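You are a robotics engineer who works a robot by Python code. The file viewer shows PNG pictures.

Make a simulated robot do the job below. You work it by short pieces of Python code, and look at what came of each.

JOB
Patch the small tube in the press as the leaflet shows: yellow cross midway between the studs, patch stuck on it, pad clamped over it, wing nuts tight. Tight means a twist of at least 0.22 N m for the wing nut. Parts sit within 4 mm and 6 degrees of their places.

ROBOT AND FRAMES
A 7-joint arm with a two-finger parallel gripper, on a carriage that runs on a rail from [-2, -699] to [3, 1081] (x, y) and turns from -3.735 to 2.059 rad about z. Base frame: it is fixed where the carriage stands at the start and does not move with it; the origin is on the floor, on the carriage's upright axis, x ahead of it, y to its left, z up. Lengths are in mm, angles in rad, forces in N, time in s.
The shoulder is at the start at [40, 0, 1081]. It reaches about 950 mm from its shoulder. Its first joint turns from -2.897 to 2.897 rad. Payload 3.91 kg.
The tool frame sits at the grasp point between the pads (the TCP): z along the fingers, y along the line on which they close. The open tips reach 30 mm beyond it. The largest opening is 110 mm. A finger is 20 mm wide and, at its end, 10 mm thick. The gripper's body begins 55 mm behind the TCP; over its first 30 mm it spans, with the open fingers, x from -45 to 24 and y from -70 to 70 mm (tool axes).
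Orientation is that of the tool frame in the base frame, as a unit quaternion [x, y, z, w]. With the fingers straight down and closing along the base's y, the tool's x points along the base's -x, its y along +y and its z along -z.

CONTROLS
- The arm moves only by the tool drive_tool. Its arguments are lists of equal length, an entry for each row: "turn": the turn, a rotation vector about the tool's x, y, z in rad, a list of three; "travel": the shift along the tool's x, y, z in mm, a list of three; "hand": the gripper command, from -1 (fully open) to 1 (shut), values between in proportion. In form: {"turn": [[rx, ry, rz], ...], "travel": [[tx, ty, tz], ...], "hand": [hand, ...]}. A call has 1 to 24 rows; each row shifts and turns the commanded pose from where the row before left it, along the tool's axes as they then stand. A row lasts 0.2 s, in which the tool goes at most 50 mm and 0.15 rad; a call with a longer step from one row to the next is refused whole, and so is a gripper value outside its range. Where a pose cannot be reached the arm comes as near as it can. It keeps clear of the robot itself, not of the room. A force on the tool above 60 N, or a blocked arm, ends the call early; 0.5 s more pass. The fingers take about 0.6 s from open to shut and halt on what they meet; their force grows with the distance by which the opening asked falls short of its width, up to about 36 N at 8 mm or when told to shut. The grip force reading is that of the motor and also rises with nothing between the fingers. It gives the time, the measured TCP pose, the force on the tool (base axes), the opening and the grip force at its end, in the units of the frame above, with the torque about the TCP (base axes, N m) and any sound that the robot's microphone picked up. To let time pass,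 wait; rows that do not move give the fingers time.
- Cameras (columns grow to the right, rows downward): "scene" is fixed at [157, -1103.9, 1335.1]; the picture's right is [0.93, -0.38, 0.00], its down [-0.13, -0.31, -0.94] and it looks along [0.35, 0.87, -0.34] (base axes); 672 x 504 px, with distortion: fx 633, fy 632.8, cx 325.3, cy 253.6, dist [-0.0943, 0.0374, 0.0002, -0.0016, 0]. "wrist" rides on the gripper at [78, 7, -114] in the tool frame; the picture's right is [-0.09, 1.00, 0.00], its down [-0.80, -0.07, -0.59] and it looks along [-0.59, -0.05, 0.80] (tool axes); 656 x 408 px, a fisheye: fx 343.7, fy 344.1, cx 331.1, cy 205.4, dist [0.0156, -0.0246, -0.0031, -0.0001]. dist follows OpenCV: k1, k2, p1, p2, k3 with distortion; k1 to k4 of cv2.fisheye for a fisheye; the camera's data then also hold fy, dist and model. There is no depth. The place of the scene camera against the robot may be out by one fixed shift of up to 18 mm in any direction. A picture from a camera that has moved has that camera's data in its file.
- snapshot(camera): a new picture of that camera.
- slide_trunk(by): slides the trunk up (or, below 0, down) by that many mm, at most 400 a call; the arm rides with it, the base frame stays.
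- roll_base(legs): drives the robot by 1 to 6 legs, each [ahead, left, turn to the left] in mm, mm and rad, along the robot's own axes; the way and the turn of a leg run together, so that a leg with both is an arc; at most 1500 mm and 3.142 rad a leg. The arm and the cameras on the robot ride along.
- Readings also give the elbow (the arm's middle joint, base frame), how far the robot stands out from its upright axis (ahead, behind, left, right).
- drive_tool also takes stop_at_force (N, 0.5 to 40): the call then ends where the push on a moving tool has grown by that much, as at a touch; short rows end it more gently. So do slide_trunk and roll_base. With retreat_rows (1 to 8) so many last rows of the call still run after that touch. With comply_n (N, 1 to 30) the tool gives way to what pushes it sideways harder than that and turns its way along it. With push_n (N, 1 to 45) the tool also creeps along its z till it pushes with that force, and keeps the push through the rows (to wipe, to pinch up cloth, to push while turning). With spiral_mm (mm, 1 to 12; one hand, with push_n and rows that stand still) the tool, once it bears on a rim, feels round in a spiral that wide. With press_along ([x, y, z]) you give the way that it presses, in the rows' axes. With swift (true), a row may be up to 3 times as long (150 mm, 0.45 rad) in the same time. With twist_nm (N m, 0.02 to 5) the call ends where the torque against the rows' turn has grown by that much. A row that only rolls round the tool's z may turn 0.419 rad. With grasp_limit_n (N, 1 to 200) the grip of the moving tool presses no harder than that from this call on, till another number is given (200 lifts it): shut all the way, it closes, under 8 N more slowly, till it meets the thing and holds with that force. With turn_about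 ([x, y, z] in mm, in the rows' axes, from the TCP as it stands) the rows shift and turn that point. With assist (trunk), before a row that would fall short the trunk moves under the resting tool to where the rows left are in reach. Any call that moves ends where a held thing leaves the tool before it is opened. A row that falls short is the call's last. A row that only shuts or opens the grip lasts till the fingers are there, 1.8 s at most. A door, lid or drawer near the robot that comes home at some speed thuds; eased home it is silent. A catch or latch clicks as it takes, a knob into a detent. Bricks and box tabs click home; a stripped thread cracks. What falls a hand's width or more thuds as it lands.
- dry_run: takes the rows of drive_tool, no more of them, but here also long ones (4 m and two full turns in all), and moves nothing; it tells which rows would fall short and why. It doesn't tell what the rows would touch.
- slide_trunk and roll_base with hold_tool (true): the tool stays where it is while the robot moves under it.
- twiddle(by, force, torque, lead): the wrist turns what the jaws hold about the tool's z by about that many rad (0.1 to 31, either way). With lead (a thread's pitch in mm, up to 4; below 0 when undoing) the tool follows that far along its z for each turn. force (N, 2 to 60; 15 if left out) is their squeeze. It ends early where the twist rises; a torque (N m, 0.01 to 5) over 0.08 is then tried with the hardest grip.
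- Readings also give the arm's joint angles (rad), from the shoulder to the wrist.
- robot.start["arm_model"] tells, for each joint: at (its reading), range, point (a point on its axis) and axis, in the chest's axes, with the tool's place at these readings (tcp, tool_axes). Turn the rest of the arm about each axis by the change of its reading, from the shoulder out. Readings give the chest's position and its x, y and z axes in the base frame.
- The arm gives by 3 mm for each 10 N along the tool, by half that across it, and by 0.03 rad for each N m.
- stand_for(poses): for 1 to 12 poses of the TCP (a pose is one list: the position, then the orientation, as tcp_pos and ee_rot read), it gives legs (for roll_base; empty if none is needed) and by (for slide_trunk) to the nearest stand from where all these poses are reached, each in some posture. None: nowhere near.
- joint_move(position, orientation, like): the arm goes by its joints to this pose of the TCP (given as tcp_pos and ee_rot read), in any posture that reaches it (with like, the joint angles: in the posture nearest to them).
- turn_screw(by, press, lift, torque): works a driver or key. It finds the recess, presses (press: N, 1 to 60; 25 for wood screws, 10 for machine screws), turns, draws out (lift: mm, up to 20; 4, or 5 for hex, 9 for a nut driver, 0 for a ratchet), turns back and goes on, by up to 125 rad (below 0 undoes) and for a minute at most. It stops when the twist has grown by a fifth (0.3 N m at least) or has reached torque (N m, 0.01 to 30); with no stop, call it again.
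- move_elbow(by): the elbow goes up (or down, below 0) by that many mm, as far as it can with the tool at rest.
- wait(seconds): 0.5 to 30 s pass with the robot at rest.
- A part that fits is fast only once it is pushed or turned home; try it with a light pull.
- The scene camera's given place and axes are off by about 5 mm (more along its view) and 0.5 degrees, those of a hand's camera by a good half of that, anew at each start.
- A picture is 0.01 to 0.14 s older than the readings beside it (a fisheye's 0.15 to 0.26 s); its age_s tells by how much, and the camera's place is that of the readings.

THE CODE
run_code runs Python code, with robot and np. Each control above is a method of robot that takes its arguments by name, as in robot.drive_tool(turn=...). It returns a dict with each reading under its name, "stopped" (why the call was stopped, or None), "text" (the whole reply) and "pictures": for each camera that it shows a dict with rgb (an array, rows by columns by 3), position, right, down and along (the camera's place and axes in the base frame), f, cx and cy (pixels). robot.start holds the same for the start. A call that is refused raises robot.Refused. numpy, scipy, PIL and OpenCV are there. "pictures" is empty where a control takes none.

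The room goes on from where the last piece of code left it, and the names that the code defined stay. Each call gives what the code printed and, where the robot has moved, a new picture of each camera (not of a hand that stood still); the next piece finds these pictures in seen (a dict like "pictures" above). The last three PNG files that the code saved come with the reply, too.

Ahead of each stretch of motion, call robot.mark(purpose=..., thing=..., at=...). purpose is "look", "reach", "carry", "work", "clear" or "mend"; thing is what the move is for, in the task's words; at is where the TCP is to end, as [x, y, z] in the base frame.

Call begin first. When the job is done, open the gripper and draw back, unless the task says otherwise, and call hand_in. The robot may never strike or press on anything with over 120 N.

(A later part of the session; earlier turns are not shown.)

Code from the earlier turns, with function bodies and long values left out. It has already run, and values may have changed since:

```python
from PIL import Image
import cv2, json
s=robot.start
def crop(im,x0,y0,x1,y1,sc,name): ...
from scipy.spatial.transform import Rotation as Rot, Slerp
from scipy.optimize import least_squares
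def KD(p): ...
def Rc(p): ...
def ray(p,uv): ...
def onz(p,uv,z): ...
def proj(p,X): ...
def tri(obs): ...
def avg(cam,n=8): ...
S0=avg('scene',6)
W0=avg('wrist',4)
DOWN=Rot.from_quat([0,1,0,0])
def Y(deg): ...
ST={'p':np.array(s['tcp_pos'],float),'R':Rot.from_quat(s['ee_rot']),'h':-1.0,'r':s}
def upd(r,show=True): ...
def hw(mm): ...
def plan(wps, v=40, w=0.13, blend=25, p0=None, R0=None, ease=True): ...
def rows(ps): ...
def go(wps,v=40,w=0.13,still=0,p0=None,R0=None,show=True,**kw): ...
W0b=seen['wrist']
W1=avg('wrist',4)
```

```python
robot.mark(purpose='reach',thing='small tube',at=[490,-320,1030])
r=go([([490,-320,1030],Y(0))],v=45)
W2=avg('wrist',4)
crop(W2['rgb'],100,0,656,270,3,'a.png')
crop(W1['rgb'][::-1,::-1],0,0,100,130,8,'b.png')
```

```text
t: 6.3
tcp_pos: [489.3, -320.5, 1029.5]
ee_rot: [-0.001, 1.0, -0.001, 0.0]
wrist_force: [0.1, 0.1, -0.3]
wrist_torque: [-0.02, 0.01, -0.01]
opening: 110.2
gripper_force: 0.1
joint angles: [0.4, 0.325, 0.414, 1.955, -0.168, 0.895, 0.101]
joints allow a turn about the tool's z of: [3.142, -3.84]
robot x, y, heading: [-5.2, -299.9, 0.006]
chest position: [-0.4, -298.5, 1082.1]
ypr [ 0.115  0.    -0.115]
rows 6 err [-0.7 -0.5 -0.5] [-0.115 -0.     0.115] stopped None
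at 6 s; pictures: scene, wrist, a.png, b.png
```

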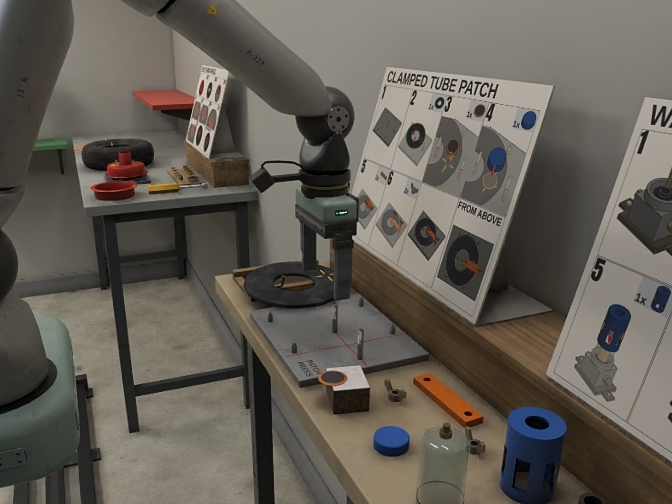

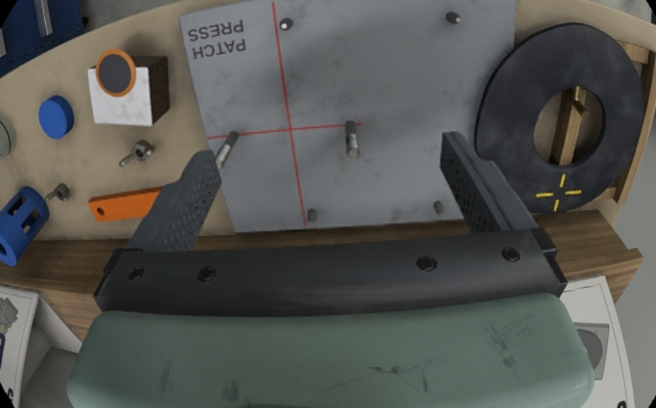

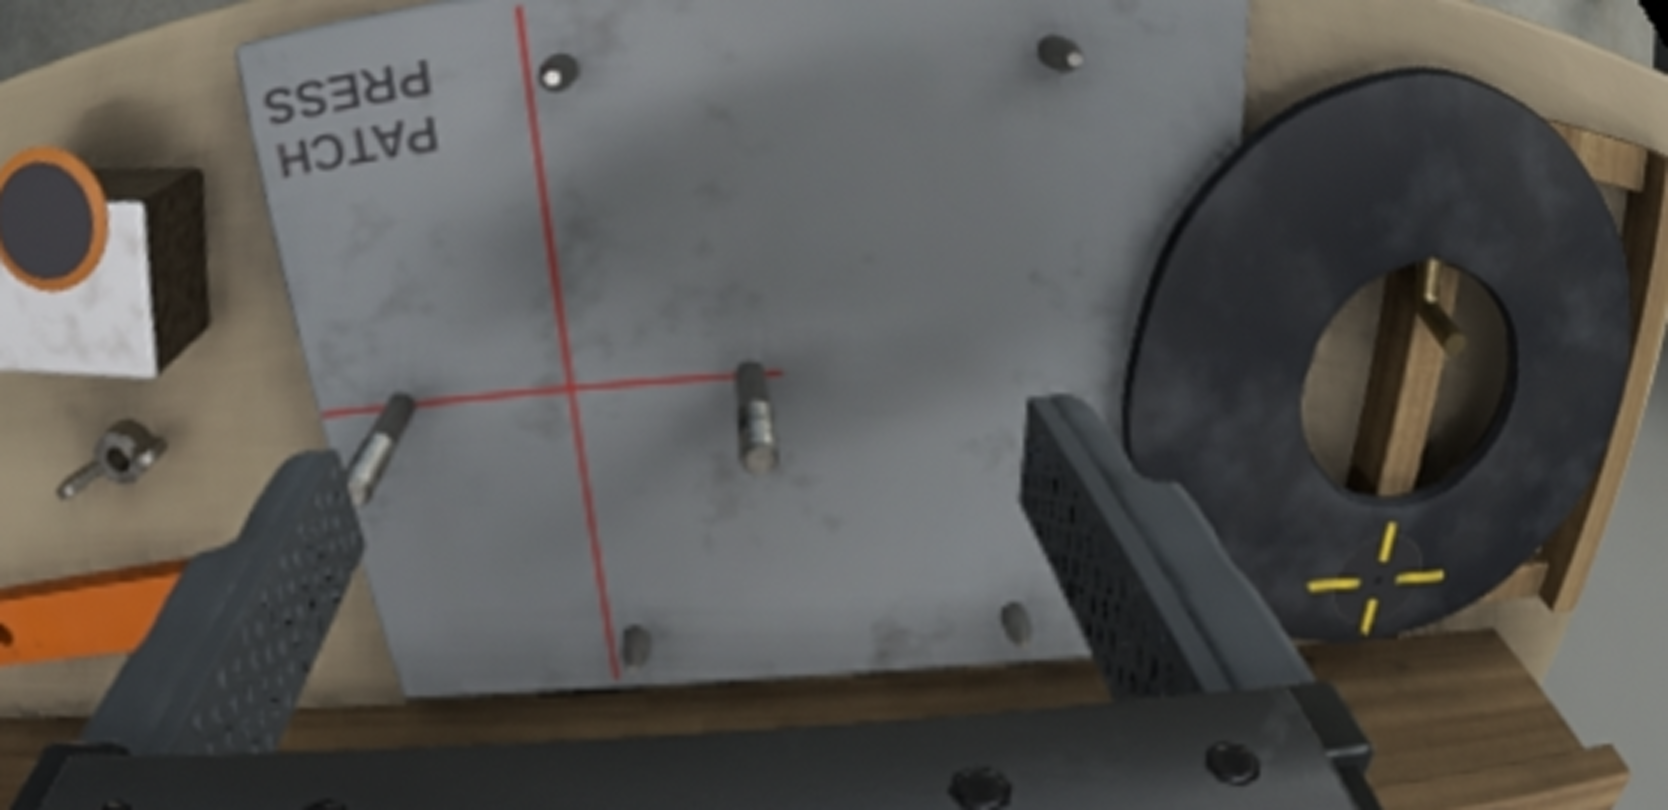

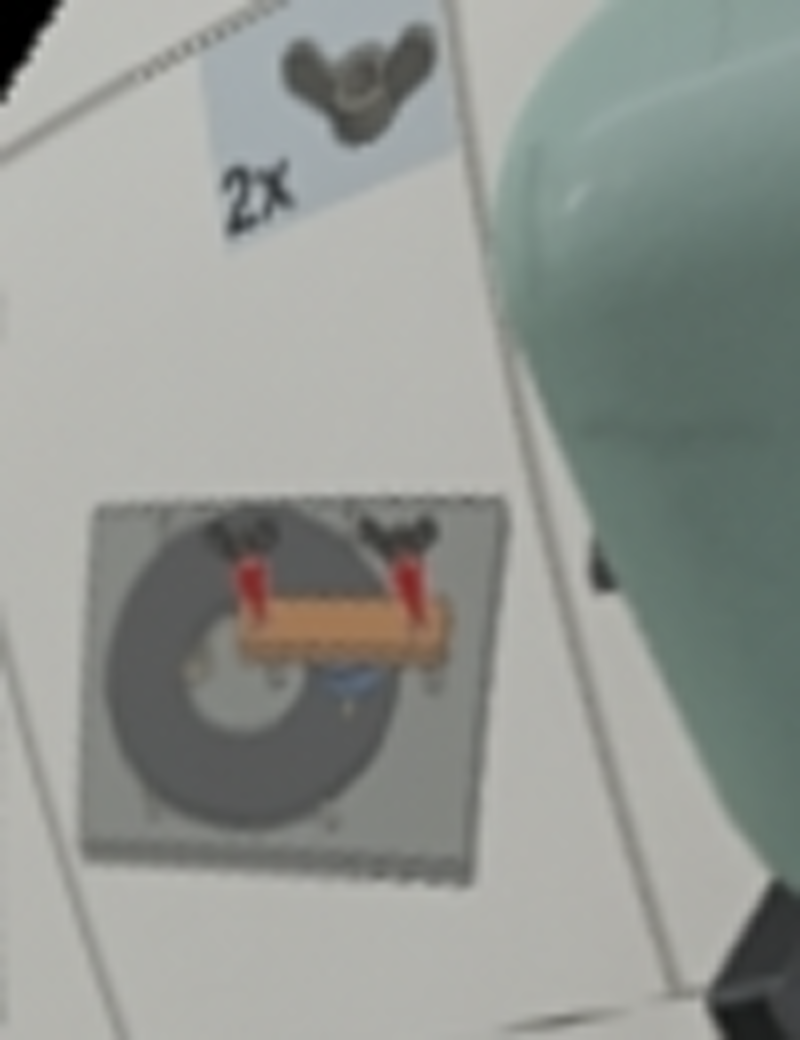

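```python
def c2(X,Y_,x0,y0,sc): return (x0+(X+.5)/sc-.5,y0+(Y_+.5)/sc-.5)
w=lambda X,Y_:c2(X,Y_,100,0,3)
sb=lambda X,Y_:c2(X,Y_,215,240,5)
F={'redx':[(W1,w(1236,399)),(W2,w(571,387)),(S0,sb(661,524))],
'plc':[(W1,w(1041,47)),(W2,w(239,46)),(S0,sb(423,706))],
'plc2':[(W1,w(998,669)),(W2,w(406,696)),(S0,sb(1069,567))],
'stud1top':[(W1,w(1430,468)),(W2,w(760,460)),(S0,sb(599,324))],
'stud2top':[(W1,w(1161,473)),(W2,w(358,493)),(S0,sb(728,446))],
'patch':[(W1,w(865,171)),(W2,w(45,220)),(S0,sb(590,684))],
'blk1':[(W1,w(980,178)),(W2,w(144,203)),(S0,sb(558,642))],
'blk2':[(W1,w(938,349)),(W2,w(157,377)),(S0,sb(727,627))],
'nut1':[(W1,w(779,428)),(W2,w(118,458)),(S0,sb(899,763))],
'peg1':[(W1,w(1318,151)),(W2,w(552,77)),(S0,sb(397,514))],
'peg2':[(W1,w(1583,198)),(W2,w(1075,59)),(S0,sb(276,361))],
}
for k,o in F.items(): print(k,tri(o[:2]),'|',tri(o))
print('cross',tri([(W2,w(1379,580)),(S0,c2(1042,253,222,250,10))]))
def ortho(p,z,x0,x1,y0,y1,sc,name=None,grid=10,marks=()):
    # picture: right=+y, down=+x
    ys=y0+(np.arange(int((y1-y0)*sc))+.0)/sc;xs=x0+(np.arange(int((x1-x0)*sc))+.0)/sc
    YY,XX=np.meshgrid(ys,xs)
    uv=proj(p,np.c_[XX.ravel(),YY.ravel(),np.full(XX.size,z)]).reshape(XX.shape+(2,)).astype(np.float32)
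    o=cv2.remap(p['rgb'],uv[...,0],uv[...,1],cv2.INTER_CUBIC)
    if name:
        g=o.copy()
        if grid:
            ov=g.copy()
            for x in np.arange(np.ceil(x0/grid)*grid,x1,grid):
                cv2.line(ov,(0,int(round((x-x0)*sc))),(g.shape[1],int(round((x-x0)*sc))),(0,255,255),1)
            for y in np.arange(np.ceil(y0/grid)*grid,y1,grid):
                cv2.line(ov,(int(round((y-y0)*sc)),0),(int(round((y-y0)*sc)),g.shape[0]),(0,255,255),1)
            g=cv2.addWeighted(ov,.25,g,.75,0)
            for x in np.arange(np.ceil(x0/grid)*grid,x1,grid): cv2.putText(g,'%d'%x,(0,int((x-x0)*sc)),0,.4,(0,255,0),1)
            for y in np.arange(np.ceil(y0/grid)*grid,y1,grid): cv2.putText(g,'%d'%y,(int((y-y0)*sc),10),0,.4,(0,255,0),1)
        for m in marks:
            c=(int(round((m[1]-y0)*sc*8)),int(round((m[0]-x0)*sc*8)))
            cv2.circle(g,c,int(m[2]*sc*8),(255,0,255),1,cv2.LINE_AA,3)
        Image.fromarray(g).save(name)
    return o
```

```text
redx (array([ 514.012, -353.153,  907.499]), [array([ 0. , -1.2]), array([0. , 1.4])]) | (array([ 508.569, -351.75 ,  904.115]), [array([ 0.6, -8.4]), array([ 1.3, -7.2]), array([ 8. , -3.8])])
plc (array([ 416.014, -418.751,  906.509]), [array([ 0. , -0.6]), array([0. , 0.6])]) | (array([ 410.553, -417.774,  899.121]), [array([-1.8, -8.3]), array([ 4. , -7.9]), array([ 8.8, -2.5])])
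plc2 (array([ 609.734, -420.458,  906.914]), [array([-0. , -0.8]), array([0. , 0.8])]) | (array([ 603.02 , -419.557,  906.101]), [array([ 1.3, -6.7]), array([-0.7, -5.3]), array([ 6.2, -5. ])])
stud1top (array([ 514.677, -308.871,  951.287]), [array([ 0. , -0.5]), array([0. , 0.7])]) | (array([ 507.713, -308.029,  950.258]), [array([ 2. , -8.5]), array([  0.7, -10.1]), array([ 8.2, -3.7])])
stud2top (array([ 513.875, -396.354,  951.329]), [array([-0. , -0.4]), array([0. , 0.5])]) | (array([ 507.924, -395.15 ,  949.768]), [array([ 1.8, -8.5]), array([ 0.1, -8.8]), array([ 7.8, -4.1])])
patch (array([ 442.374, -467.629,  930.629]), [array([ 0., -1.]), array([0.1, 1. ])]) | (array([ 437.243, -466.68 ,  927.202]), [array([ 0.4, -9.2]), array([ 1.7, -7.4]), array([ 8.8, -3. ])])
blk1 (array([ 445.207, -440.426,  928.754]), [array([ 0. , -0.9]), array([0.1, 0.9])]) | (array([ 440.042, -439.428,  924.436]), [array([-0.1, -9.2]), array([ 2.3, -8. ]), array([ 8.8, -3.1])])
blk2 (array([ 487.792, -450.308,  929.252]), [array([ 0., -1.]), array([0.1, 1. ])]) | (array([ 482.792, -449.278,  926.14 ]), [array([ 0.6, -8.9]), array([ 1.1, -7.1]), array([ 8.1, -3.9])])
nut1 (array([ 519.187, -489.255,  903.382]), [array([-0. , -1.2]), array([0.1, 1.2])]) | (array([ 513.905, -488.159,  900.755]), [array([ 0.8, -8.3]), array([ 0.4, -5.8]), array([ 8.1, -4.6])])
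peg1 (array([ 435.905, -345.16 ,  921.625]), [array([ 0.1, -0.7]), array([0. , 0.9])]) | (array([ 430.58 , -342.657,  915.608]), [array([-0.7, -8.5]), array([ 4.1, -8.7]), array([ 8.5, -2.2])])
peg2 (array([ 437.046, -234.489,  919.723]), [array([ 0.1, -0.6]), array([-0.1,  0.8])]) | (array([ 431.561, -227.947,  912.238]), [array([-0. , -7.4]), array([ 5.4, -7.9]), array([ 8.4, -0.8])])
cross (array([ 563.894, -126.393,  923.854]), [array([  0.6, -12.6]), array([ 5. , -3.5])])
at 6 s; pictures: none, as the robot has not moved
```

```python
Rt=Rot.from_quat(r['ee_rot']);pt=np.array(r['tcp_pos'])
print('cam in tool',Rt.inv().apply(W2['position']-pt),Rt.inv().apply(Rc(W2).T))
print('cam in tool',DOWN.inv().apply(W0['position']-np.array(s['tcp_pos'])),DOWN.inv().apply(Rc(W0).T))
R1=Rot.from_quat([-0.001, 1.0, 0.0, -0.001])
print('cam in tool',R1.inv().apply(W1['position']-np.array([470.6, -509.1, 1050.0])),R1.inv().apply(Rc(W1).T))
for i in range(3):
    q=robot.snapshot(camera='wrist');print(q.keys(),q['pictures']['wrist']['position'],q['pictures']['wrist']['along'],q.get('tcp_pos'))
print(q['text'])
for t in ([10,55.1,30],[-10,55.1,30],[10,-55.1,30],[-10,-55.1,30],[10,65.1,30],[10,-65.1,30]):
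    print(t,proj(W2,pt+Rt.apply(t)))
print(w(1029,397),w(1021,499),w(336,450),w(364,545))
a=cv2.resize(W0['rgb'][120:260,110:240],None,fx=6,fy=6,interpolation=cv2.INTER_CUBIC);b=cv2.resize(W0b['rgb'][120:260,425:555],None,fx=6,fy=6,interpolation=cv2.INTER_CUBIC)
Image.fromarray(np.hstack([a,b])).save('a.png')
S2=avg('scene',4)
crop(S2['rgb'],240,150,380,310,8,'b.png')
ortho(W2,922,400,640,-250,0,5,'c.png');
```

```text
cam in tool [  76.086    6.828 -111.914] [[-0.089  0.996 -0.001]
 [-0.8   -0.072 -0.595]
 [-0.593 -0.052  0.804]]
cam in tool [  79.1    8.9 -113.1] [[-0.088  0.996 -0.   ]
 [-0.801 -0.071 -0.594]
 [-0.592 -0.052  0.804]]
cam in tool [  77.911    7.856 -113.144] [[-0.09   0.996  0.001]
 [-0.801 -0.072 -0.594]
 [-0.592 -0.054  0.804]]
dict_keys(['stopped', 'text', 'taken', 'pictures']) [ 413.2 -313.6 1141.4] [ 0.593 -0.052 -0.803] None
dict_keys(['stopped', 'text', 'taken', 'pictures']) [ 413.2 -313.6 1141.4] [ 0.593 -0.052 -0.803] None
dict_keys(['stopped', 'text', 'taken', 'pictures']) [ 413.2 -313.6 1141.4] [ 0.593 -0.052 -0.803] None
taken
[10, 55.1, 30] [447.275 129.682]
[-10, 55.1, 30] [443.985 166.733]
[10, -55.1, 30] [213.845 148.556]
[-10, -55.1, 30] [224.008 183.448]
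[10, 65.1, 30] [467.155 129.047]
[10, -65.1, 30] [195.241 150.967]
(442.6666666666667, 132.0) (440.0, 166.0) (211.66666666666669, 149.66666666666666) (221.0, 181.33333333333334)
at 6 s; pictures: a.png, b.png, c.png
```

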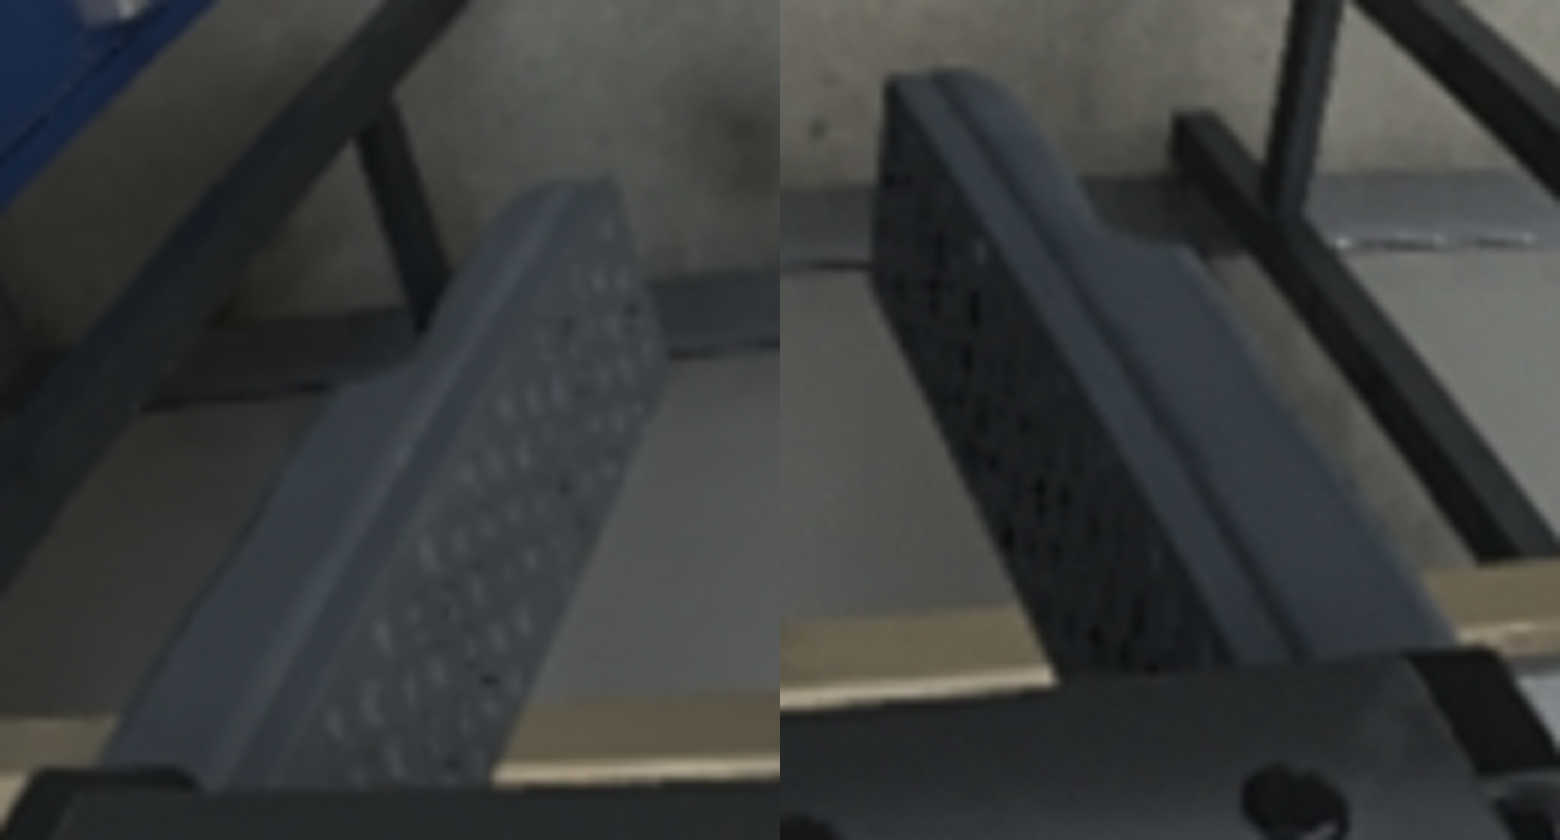

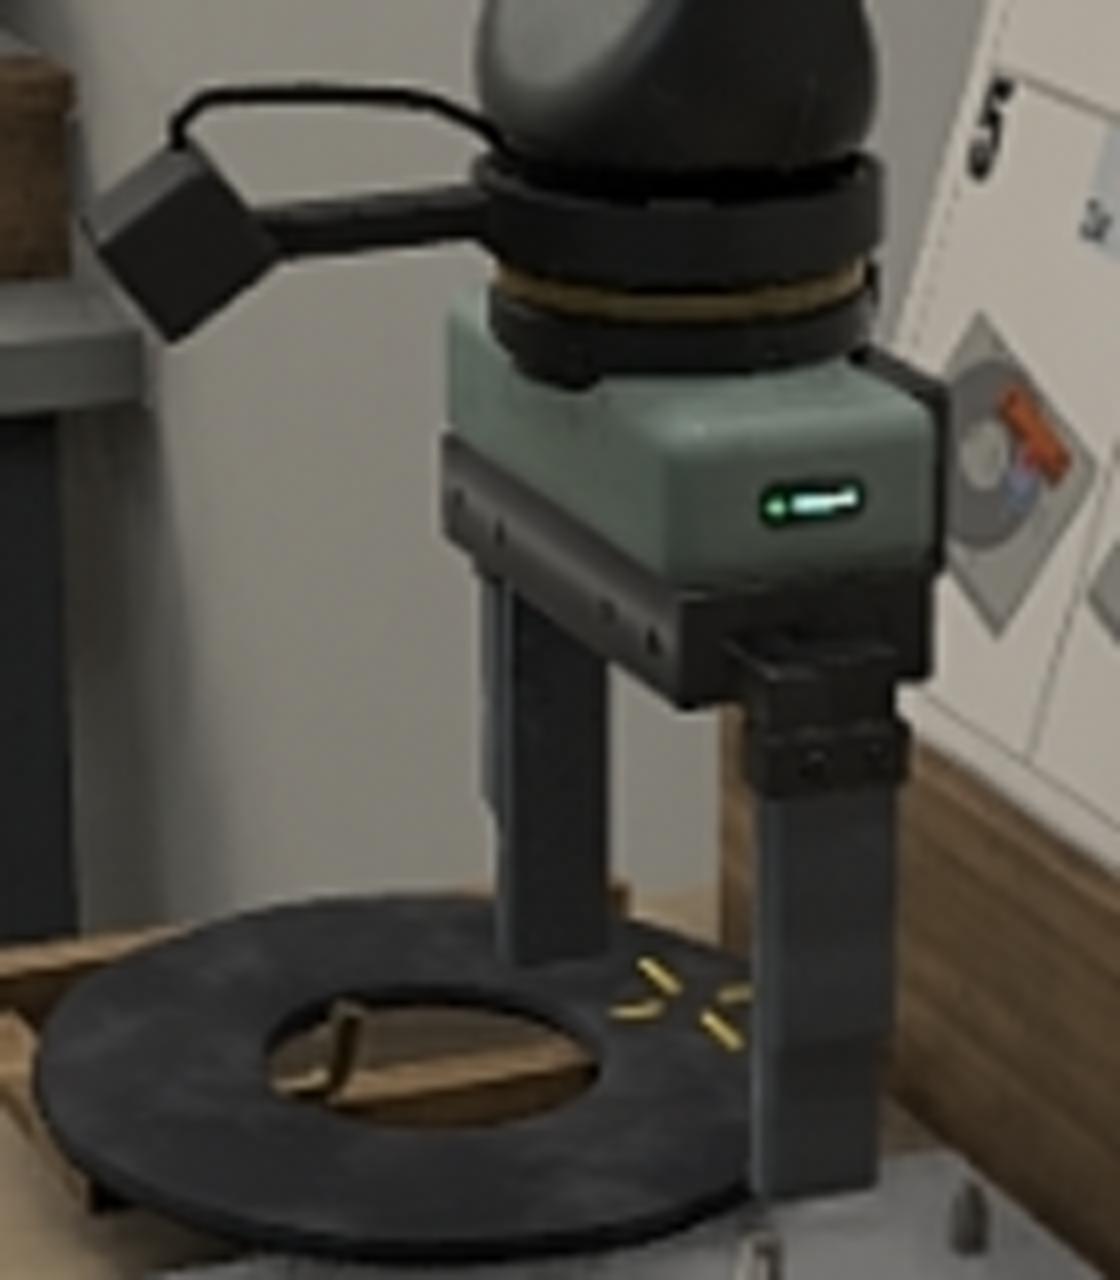

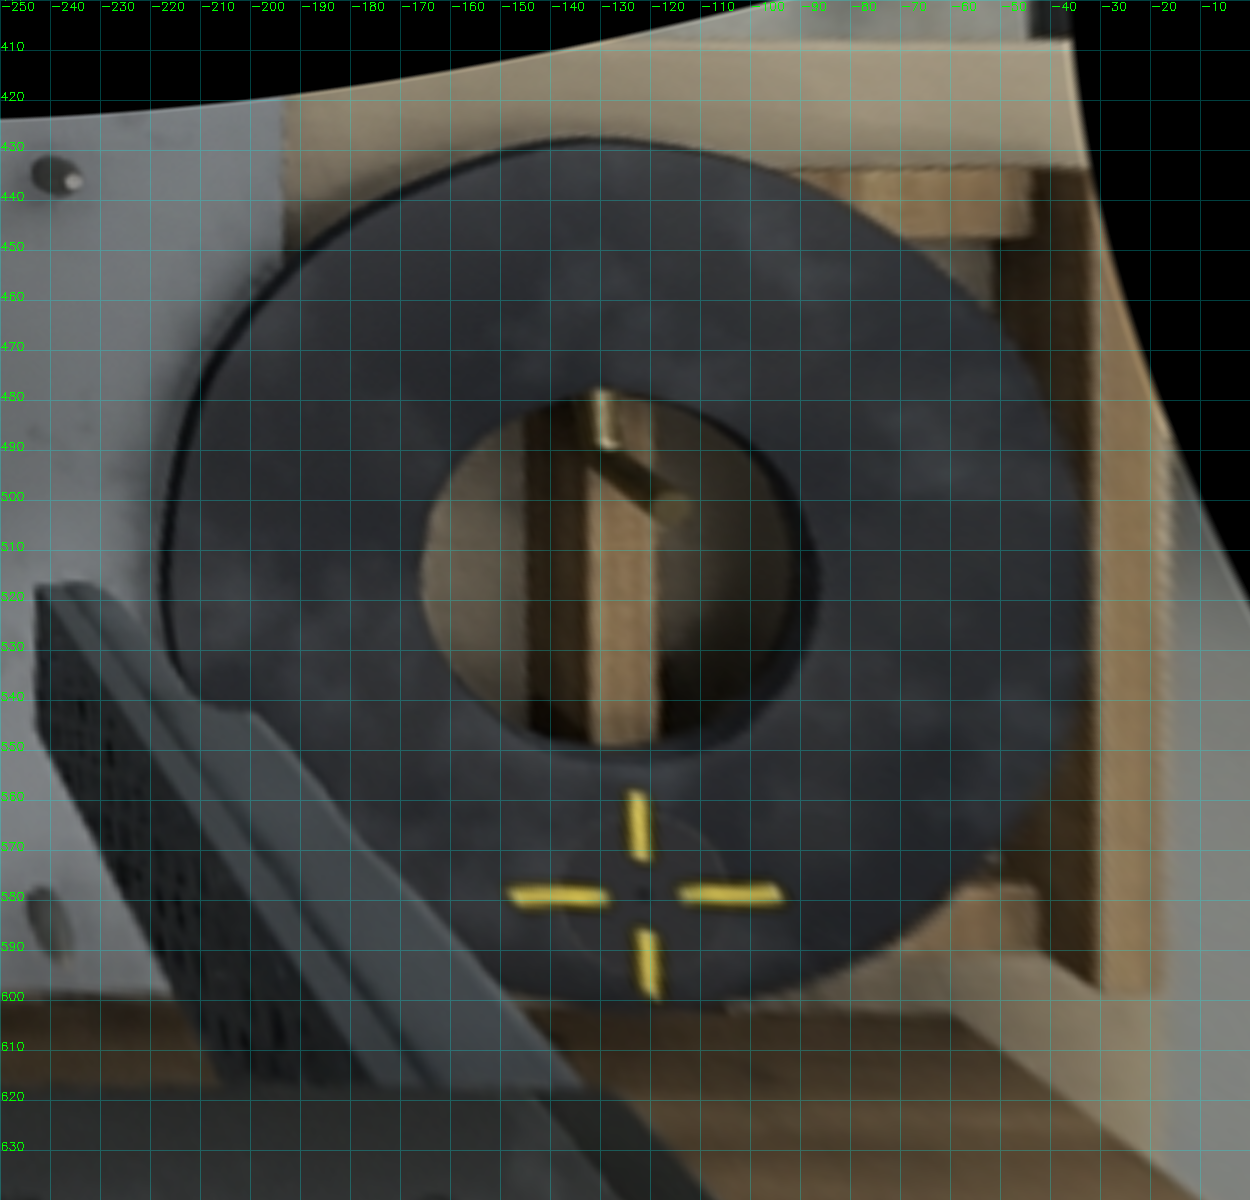

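```python
AM=s['arm_model']
def FK(r):
    q=np.array(r['joint angles'])-np.array(AM['at']);p=np.array(AM['tcp']);R=Rot.from_matrix(np.array(AM['tool_axes']).T)
    for i in range(6,-1,-1):
        a=np.array(AM['axis'][i]);Q=Rot.from_rotvec(a/np.linalg.norm(a)*q[i]);c=np.array(AM['point'][i]);p=c+Q.apply(p-c);R=Q*R
    return p,R
CAMT=np.array([78,7.3,-113.6])
def report(r,W):
    R=Rot.from_quat(r['ee_rot']);f=FK(r)
    print('tcp',np.array(r['tcp_pos']),'from cam',W['position']-R.apply(CAMT),'FK',f[0]+np.array(r['chest position']),'chest',r['chest position'],(f[1]*DOWN.inv()).as_euler('ZYX',degrees=True))
r2=r
report(s,W0);report(r2,W2)
r1={'tcp_pos':[470.6, -509.1, 1050.0],'ee_rot':[-0.001, 1.0, 0.0, -0.001],'joint angles':[0.738, 0.354, 0.346, 1.831, -0.143, 0.981, -0.333],'chest position':[-0.5, -298.5, 1082.1]}
report(r1,W1)
robot.mark(purpose='reach',thing='small tube',at=[519,-189,990])
r3=go([([519,-189,990],Y(4.5),hw(76))],v=40)
W3=avg('wrist',4);S3=avg('scene',4)
report(r3,W3)
crop(W3['rgb'],100,0,656,270,3,'a.png')
crop(S3['rgb'],222,200,362,320,10,'b.png')
```

```text
tcp [  96.9 -422.6 1202.2] from cam [  95.8 -421.  1201.7] FK [  97.433 -420.931 1202.703] chest [0.8, 0.6, 1081.7] [0.082 0.054 0.006]
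tcp [ 489.3 -320.5 1029.5] from cam [ 491.215 -320.971 1027.815] FK [ 490.495 -321.128 1029.809] chest [-0.4, -298.5, 1082.1] [-0.04   0.035 -0.112]
tcp [ 470.6 -509.1 1050. ] from cam [ 470.687 -508.544 1049.544] FK [ 470.803 -509.709 1052.001] chest [-0.5, -298.5, 1082.1] [ 0.057  0.027 -0.038]
t: 7.7
tcp_pos: [521.3, -189.4, 989.8]
ee_rot: [-0.037, 0.999, -0.001, 0.003]
wrist_force: [0.5, -0.1, -0.8]
wrist_torque: [-0.02, 0.0, 0.04]
opening: 76.0
gripper_force: 0.1
joint angles: [0.14, 0.485, 0.457, 1.854, -0.279, 0.86, 0.382]
joints allow a turn about the tool's z of: [3.665, -4.014]
robot x, y, heading: [-5.2, -299.8, 0.006]
chest position: [-0.5, -298.5, 1082.5]
ypr [ 4.243 -0.339 -0.127]
rows 5 err [ 2.3 -0.4 -0.2] [-0.101 -0.348 -0.258] stopped None
tcp [ 521.3 -189.4  989.8] from cam [ 519.815 -188.712  991.181] FK [ 520.458 -190.824  991.979] chest [-0.5, -298.5, 1082.5] [ 4.122 -0.335 -0.107]
at 8 s; pictures: scene, wrist, a.png, b.png
```

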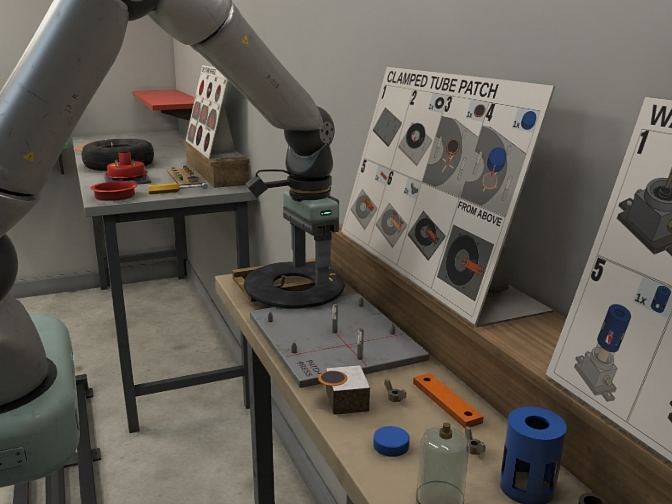

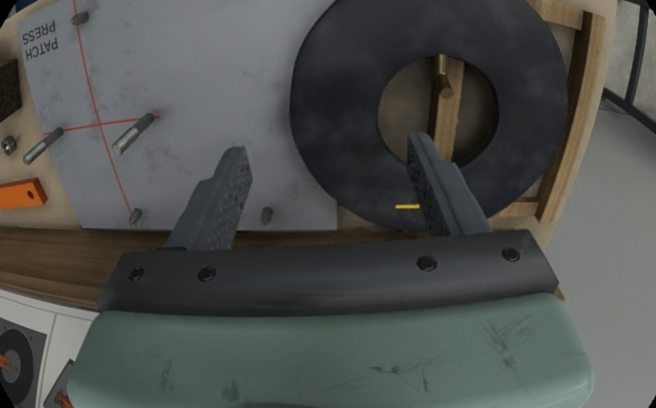

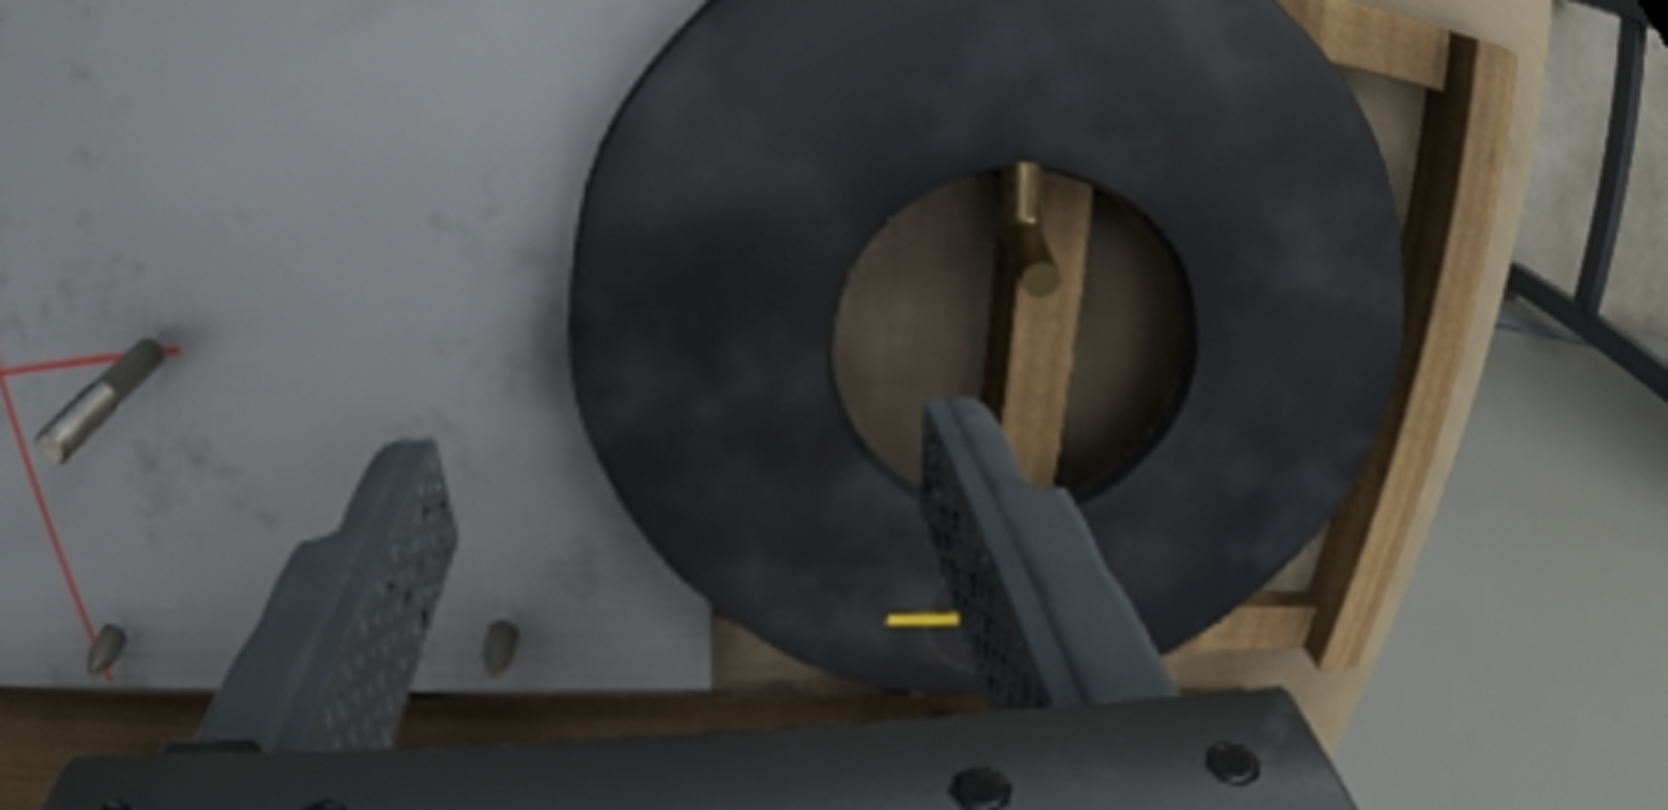

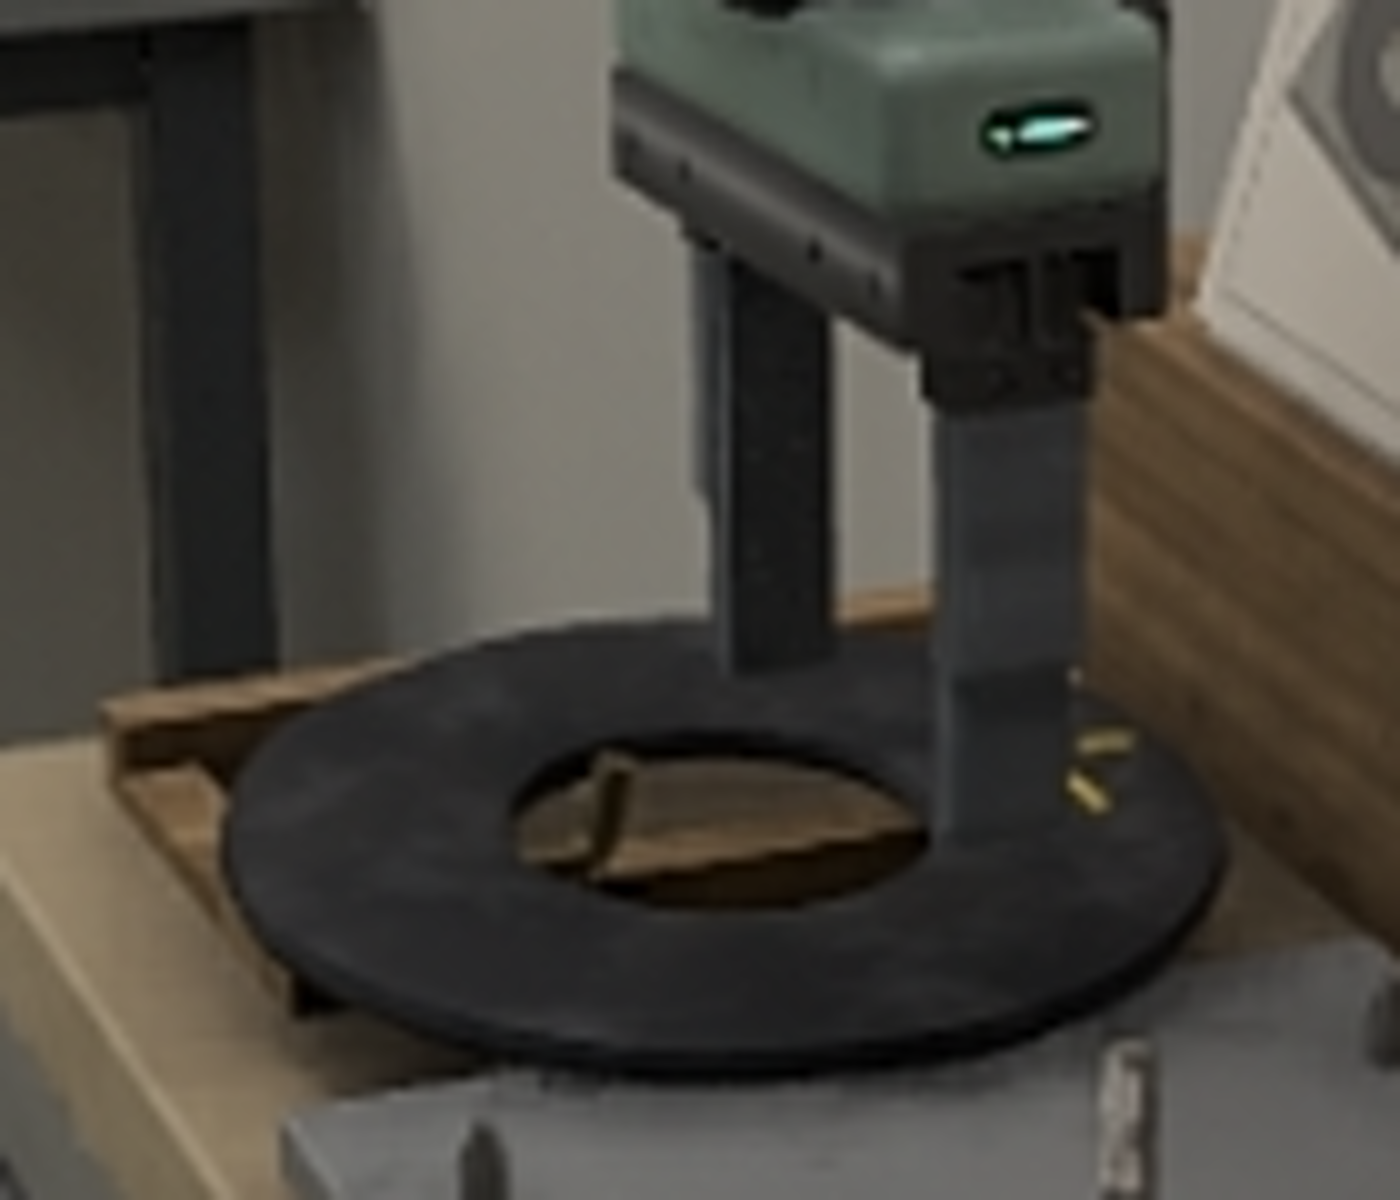

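```python
RCT=Rot.from_matrix(np.array([[-0.089,0.996,0],[-0.801,-0.0717,-0.5943],[-0.5922,-0.0527,0.804]]).T)
VIEWS={}
def addview(name,r,W):
    Rw=Rot.from_matrix(Rc(W))*RCT.inv();Rq=Rot.from_quat(r['ee_rot']);f=FK(r)
    R=Rot.concatenate([Rw,Rq,f[1]]).mean()
    p=(np.array(r['tcp_pos'])+W['position']-R.apply(CAMT)+f[0]+np.array(r['chest position'])-[0,-0.3,1.0])/3
    VIEWS[name]=dict(p=p,R=R,W=W,r=r)
addview('W1',r1,W1);addview('W2',r2,W2);addview('W3',r3,W3)
OBS={}
for k,o in F.items(): OBS[k]={'W1':o[0][1],'W2':o[1][1],'S':o[2][1]}
OBS['redx']['W3']=w(3,372);OBS['stud1top']['W3']=w(50,449)
OBS['valve']={'W2':w(1455,345),'W3':w(1040,279),'S':c2(617,262,222,250,10)}
OBS['y1']={'W2':w(1309,585),'W3':w(887,620),'S':c2(1107,308,222,250,10)}
OBS['cross']={'W2':w(1379,580),'S':c2(1042,253,222,250,10)}
OBS['redend']={'W2':w(782,373),'W3':w(180,350)}
OBS['redend2']={'W2':w(617,680),'W3':w(110,682)}
OBS['rack1']={'W2':w(1643,190),'W3':w(1443,90)}
OBS['rack2']={'W2':w(1577,607),'W3':w(1357,666)}
OBS['plc3']={'W1':w(1525,624),'W3':w(711,690),'S':sb(718,268)}
OBS['plc4']={'W1':w(1647,157),'S':sb(176,359)}
TIPW=[([1,55.1],(442.5,132.1)),([-1,55.1],(440,166.4)),([1,-55.1],(211.4,149.4)),([-1,-55.1],(221,181)),
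([1,38],w(924,402)),([-1,38],w(920,505)),([1,-38],w(433,438)),([-1,-38],w(458,540))]
TIPS=[('W2',[0,55.1,30],c2(563,961,240,150,8)),('W2',[0,-65.1,30],c2(820,1196,240,150,8)),
('W3',[0,38,30],c2(785,668,222,200,10))]
PLATE=['redx','plc','plc2','plc3','plc4','redend','redend2']
CAL={'x':np.zeros(13)}
def wcam(p,R,x,W):
    q=dict(W);M=(R*RCT*Rot.from_rotvec(x[3:6])).as_matrix()
    q['position']=p+R.apply(CAMT+x[:3]);q['right'],q['down'],q['along']=M.T;return q
def scam(x,S=None):
    q=dict(S0 if S is None else S);M=(Rot.from_matrix(Rc(S0))*Rot.from_rotvec(x[9:12])).as_matrix()
    q['position']=S0['position']+x[6:9];q['right'],q['down'],q['along']=M.T;return q
def BA(verbose=True):
    vn=list(VIEWS);pn=[k for k in OBS if len(OBS[k])>1]
    cams0={n:wcam(VIEWS[n]['p'],VIEWS[n]['R'],CAL['x'],VIEWS[n]['W']) for n in vn};cams0['S']=scam(CAL['x'])
    X0=[tri([(cams0[c],uv) for c,uv in OBS[k].items()])[0] for k in pn]
    x0=np.r_[CAL['x'],np.zeros(6*len(vn)),np.ravel(X0)]
    def un(x):
        ps={n:(VIEWS[n]['p']+x[13+6*i:16+6*i],Rot.from_rotvec(x[16+6*i:19+6*i])*VIEWS[n]['R']) for i,n in enumerate(vn)}
        cams={n:wcam(*ps[n],x,VIEWS[n]['W']) for n in vn};cams['S']=scam(x)
        return ps,cams,dict(zip(pn,x[13+6*len(vn):].reshape(-1,3)))
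    def f(x):
        ps,cams,X=un(x);o=[x[:3]/2,x[3:6]/.004,x[6:9]/12,x[9:12]/.007,[x[12]/1.]]
        o.append((x[13:13+6*len(vn)].reshape(-1,6)/[.45,.45,.45,.001,.001,.001]).ravel())
        for c in cams:
            ks=[k for k in pn if c in OBS[k]]
            if ks: o.append(((proj(cams[c],[X[k] for k in ks])-np.array([OBS[k][c] for k in ks]).squeeze())/.45).ravel())
        tc=wcam(np.zeros(3),Rot.identity(),x,W1)
        o.append(((proj(tc,[[a[0]*(9.3+x[12]),a[1],30] for a,b in TIPW])-[b for a,b in TIPW])/.8).ravel())
        for n,t,uv in TIPS: o.append((proj(cams['S'],ps[n][0]+ps[n][1].apply(t))-uv)/.8)
        z=np.array([X[k][2] for k in PLATE]);o.append((z-z.mean())/.3)
        return np.concatenate(o)
    sol=least_squares(f,x0,loss='soft_l1',x_scale='jac',f_scale=1.5);x=sol.x
    ps,cams,X=un(x);CAL.update(x=x[:13],cams=cams,X=X,ps=ps)
    sd=np.sqrt(np.diag(np.linalg.inv(sol.jac.T@sol.jac)))
    print('cost',sol.cost,len(sol.fun)-len(x),'cal',x[:3],np.degrees(x[3:6]),x[6:9],np.degrees(x[9:12]),x[12],'sd',sd[:3],np.degrees(sd[3:6]))
    if verbose:
        for i,n in enumerate(vn): print(n,ps[n][0],x[13+6*i:16+6*i])
        for j,k in enumerate(pn): print(k,X[k].round(1),sd[13+6*len(vn)+3*j:][:3].round(1),{c:np.round(proj(cams[c],X[k])-uv,1).tolist() for c,uv in OBS[k].items()})
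        tc=wcam(np.zeros(3),Rot.identity(),x,W1);print((proj(tc,[[a[0]*(9.3+x[12]),a[1],30] for a,b in TIPW])-[b for a,b in TIPW]).T)
        print([proj(cams['S'],ps[n][0]+ps[n][1].apply(t))-uv for n,t,uv in TIPS])
BA()
C=CAL['cams'];zt=CAL['X']['y1'][2]
def bright(p,g=0.6):
    q=dict(p);q['rgb']=(255*(p['rgb']/255.)**g).astype(np.uint8);return q
ortho(bright(C['W3']),zt,410,620,-240,-20,6,'a.png');ortho(bright(C['W2']),zt,410,620,-240,-20,6,'b.png');
```

```text
cost 29.85348111343272 81 cal [-1.453  1.222  0.216] [ 0.054  0.177 -0.289] [16.624  8.343 -1.376] [0.313 0.365 0.1  ] 0.01741713025064071 sd [0.488 0.392 0.473] [0.164 0.117 0.101]
W1 [ 470.5   -508.819 1050.227] [-0.213  0.241  0.032]
W2 [ 491.129 -320.995 1028.773] [ 0.791 -0.22   0.063]
W3 [ 520.129 -189.578  990.545] [-0.375 -0.028 -0.094]
redx [ 514.9 -351.3  907.6] [0.6 0.5 0.7] {'W1': [-0.3, -0.6], 'W2': [0.7, 0.6], 'S': [-0.0, 0.3], 'W3': [-0.3, -0.0]}
plc [ 417.1 -417.8  907.4] [0.6 0.5 0.8] {'W1': [-0.3, 0.2], 'W2': [0.1, -0.2], 'S': [-0.0, -0.7]}
plc2 [ 610.8 -418.3  907.5] [0.9 0.6 0.8] {'W1': [-0.3, -0.2], 'W2': [0.1, 0.2], 'S': [-0.3, -0.2]}
stud1top [ 514.7 -307.4  952.8] [0.5 0.4 0.7] {'W1': [0.2, 0.3], 'W2': [0.0, -0.0], 'S': [0.4, 0.2], 'W3': [-0.1, -0.2]}
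stud2top [ 514.7 -394.6  952.4] [0.6 0.4 0.8] {'W1': [0.0, 0.5], 'W2': [-0.0, -0.3], 'S': [-0.1, 0.1]}
patch [ 443.6 -466.2  932.4] [0.6 0.5 0.9] {'W1': [0.3, -0.0], 'W2': [-0.3, 0.2], 'S': [-0.0, 0.5]}
blk1 [ 446.4 -439.1  930. ] [0.6 0.5 0.8] {'W1': [0.1, 0.0], 'W2': [-0.1, -0.0], 'S': [0.0, 0.1]}
blk2 [ 489.  -448.7  930.3] [0.6 0.5 0.8] {'W1': [-0.1, -0.1], 'W2': [0.1, 0.2], 'S': [-0.2, 0.0]}
nut1 [ 520.3 -487.4  904.5] [0.7 0.6 0.9] {'W1': [-0.0, -0.6], 'W2': [0.0, 0.2], 'S': [0.3, -0.2]}
peg1 [ 436.5 -344.1  922.9] [0.5 0.5 0.9] {'W1': [0.1, 0.1], 'W2': [-0.1, -0.0], 'S': [-0.2, 0.2]}
peg2 [ 436.7 -234.4  922.5] [0.6 0.8 1.4] {'W1': [0.7, 0.2], 'W2': [-0.1, -0.2], 'S': [0.2, 0.8]}
valve [ 495.1 -127.9  937.1] [0.7 0.8 1.2] {'W2': [0.0, -0.7], 'W3': [-0.0, 0.4], 'S': [-0.0, -0.1]}
y1 [ 579.4 -145.3  921.6] [1.  0.7 1.1] {'W2': [0.1, 0.1], 'W3': [-0.0, -0.0], 'S': [-0.1, 0.2]}
cross [ 577.6 -120.4  923.7] [1.4 1.7 1.7] {'W2': [0.0, -0.0], 'S': [0.0, -0.0]}
redend [ 515.  -299.7  907.5] [0.6 0.5 0.8] {'W2': [-0.0, 0.1], 'W3': [0.0, -0.1]}
redend2 [ 609.1 -352.1  907.6] [0.9 0.6 0.8] {'W2': [-0.2, 0.5], 'W3': [0.3, -0.6]}
rack1 [448.3 -25.7 908.3] [0.8 2.4 2.6] {'W2': [-0.2, 0.3], 'W3': [0.1, -0.2]}
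rack2 [601.3  -6.  915.8] [2.6 3.2 3. ] {'W2': [-0.0, -0.3], 'W3': [0.0, 0.2]}
plc3 [ 611.8 -184.4  907.5] [0.9 0.6 0.8] {'W1': [-0.1, -0.3], 'W3': [0.0, 0.2], 'S': [-0.0, 0.0]}
plc4 [ 418.3 -184.5  907.4] [0.7 1.3 0.8] {'W1': [-0.0, -0.2], 'S': [0.2, -0.4]}
[[-0.048 -0.536  0.282 -0.039 -0.59  -0.377  0.881  0.347]
 [-0.184 -0.204  0.172  0.807 -0.329  0.034  0.141 -0.658]]
[array([-0.362, -0.98 ]), array([ 0.193, -1.212]), array([-0.004, -0.718])]
at 8 s; pictures: a.png, b.png
```

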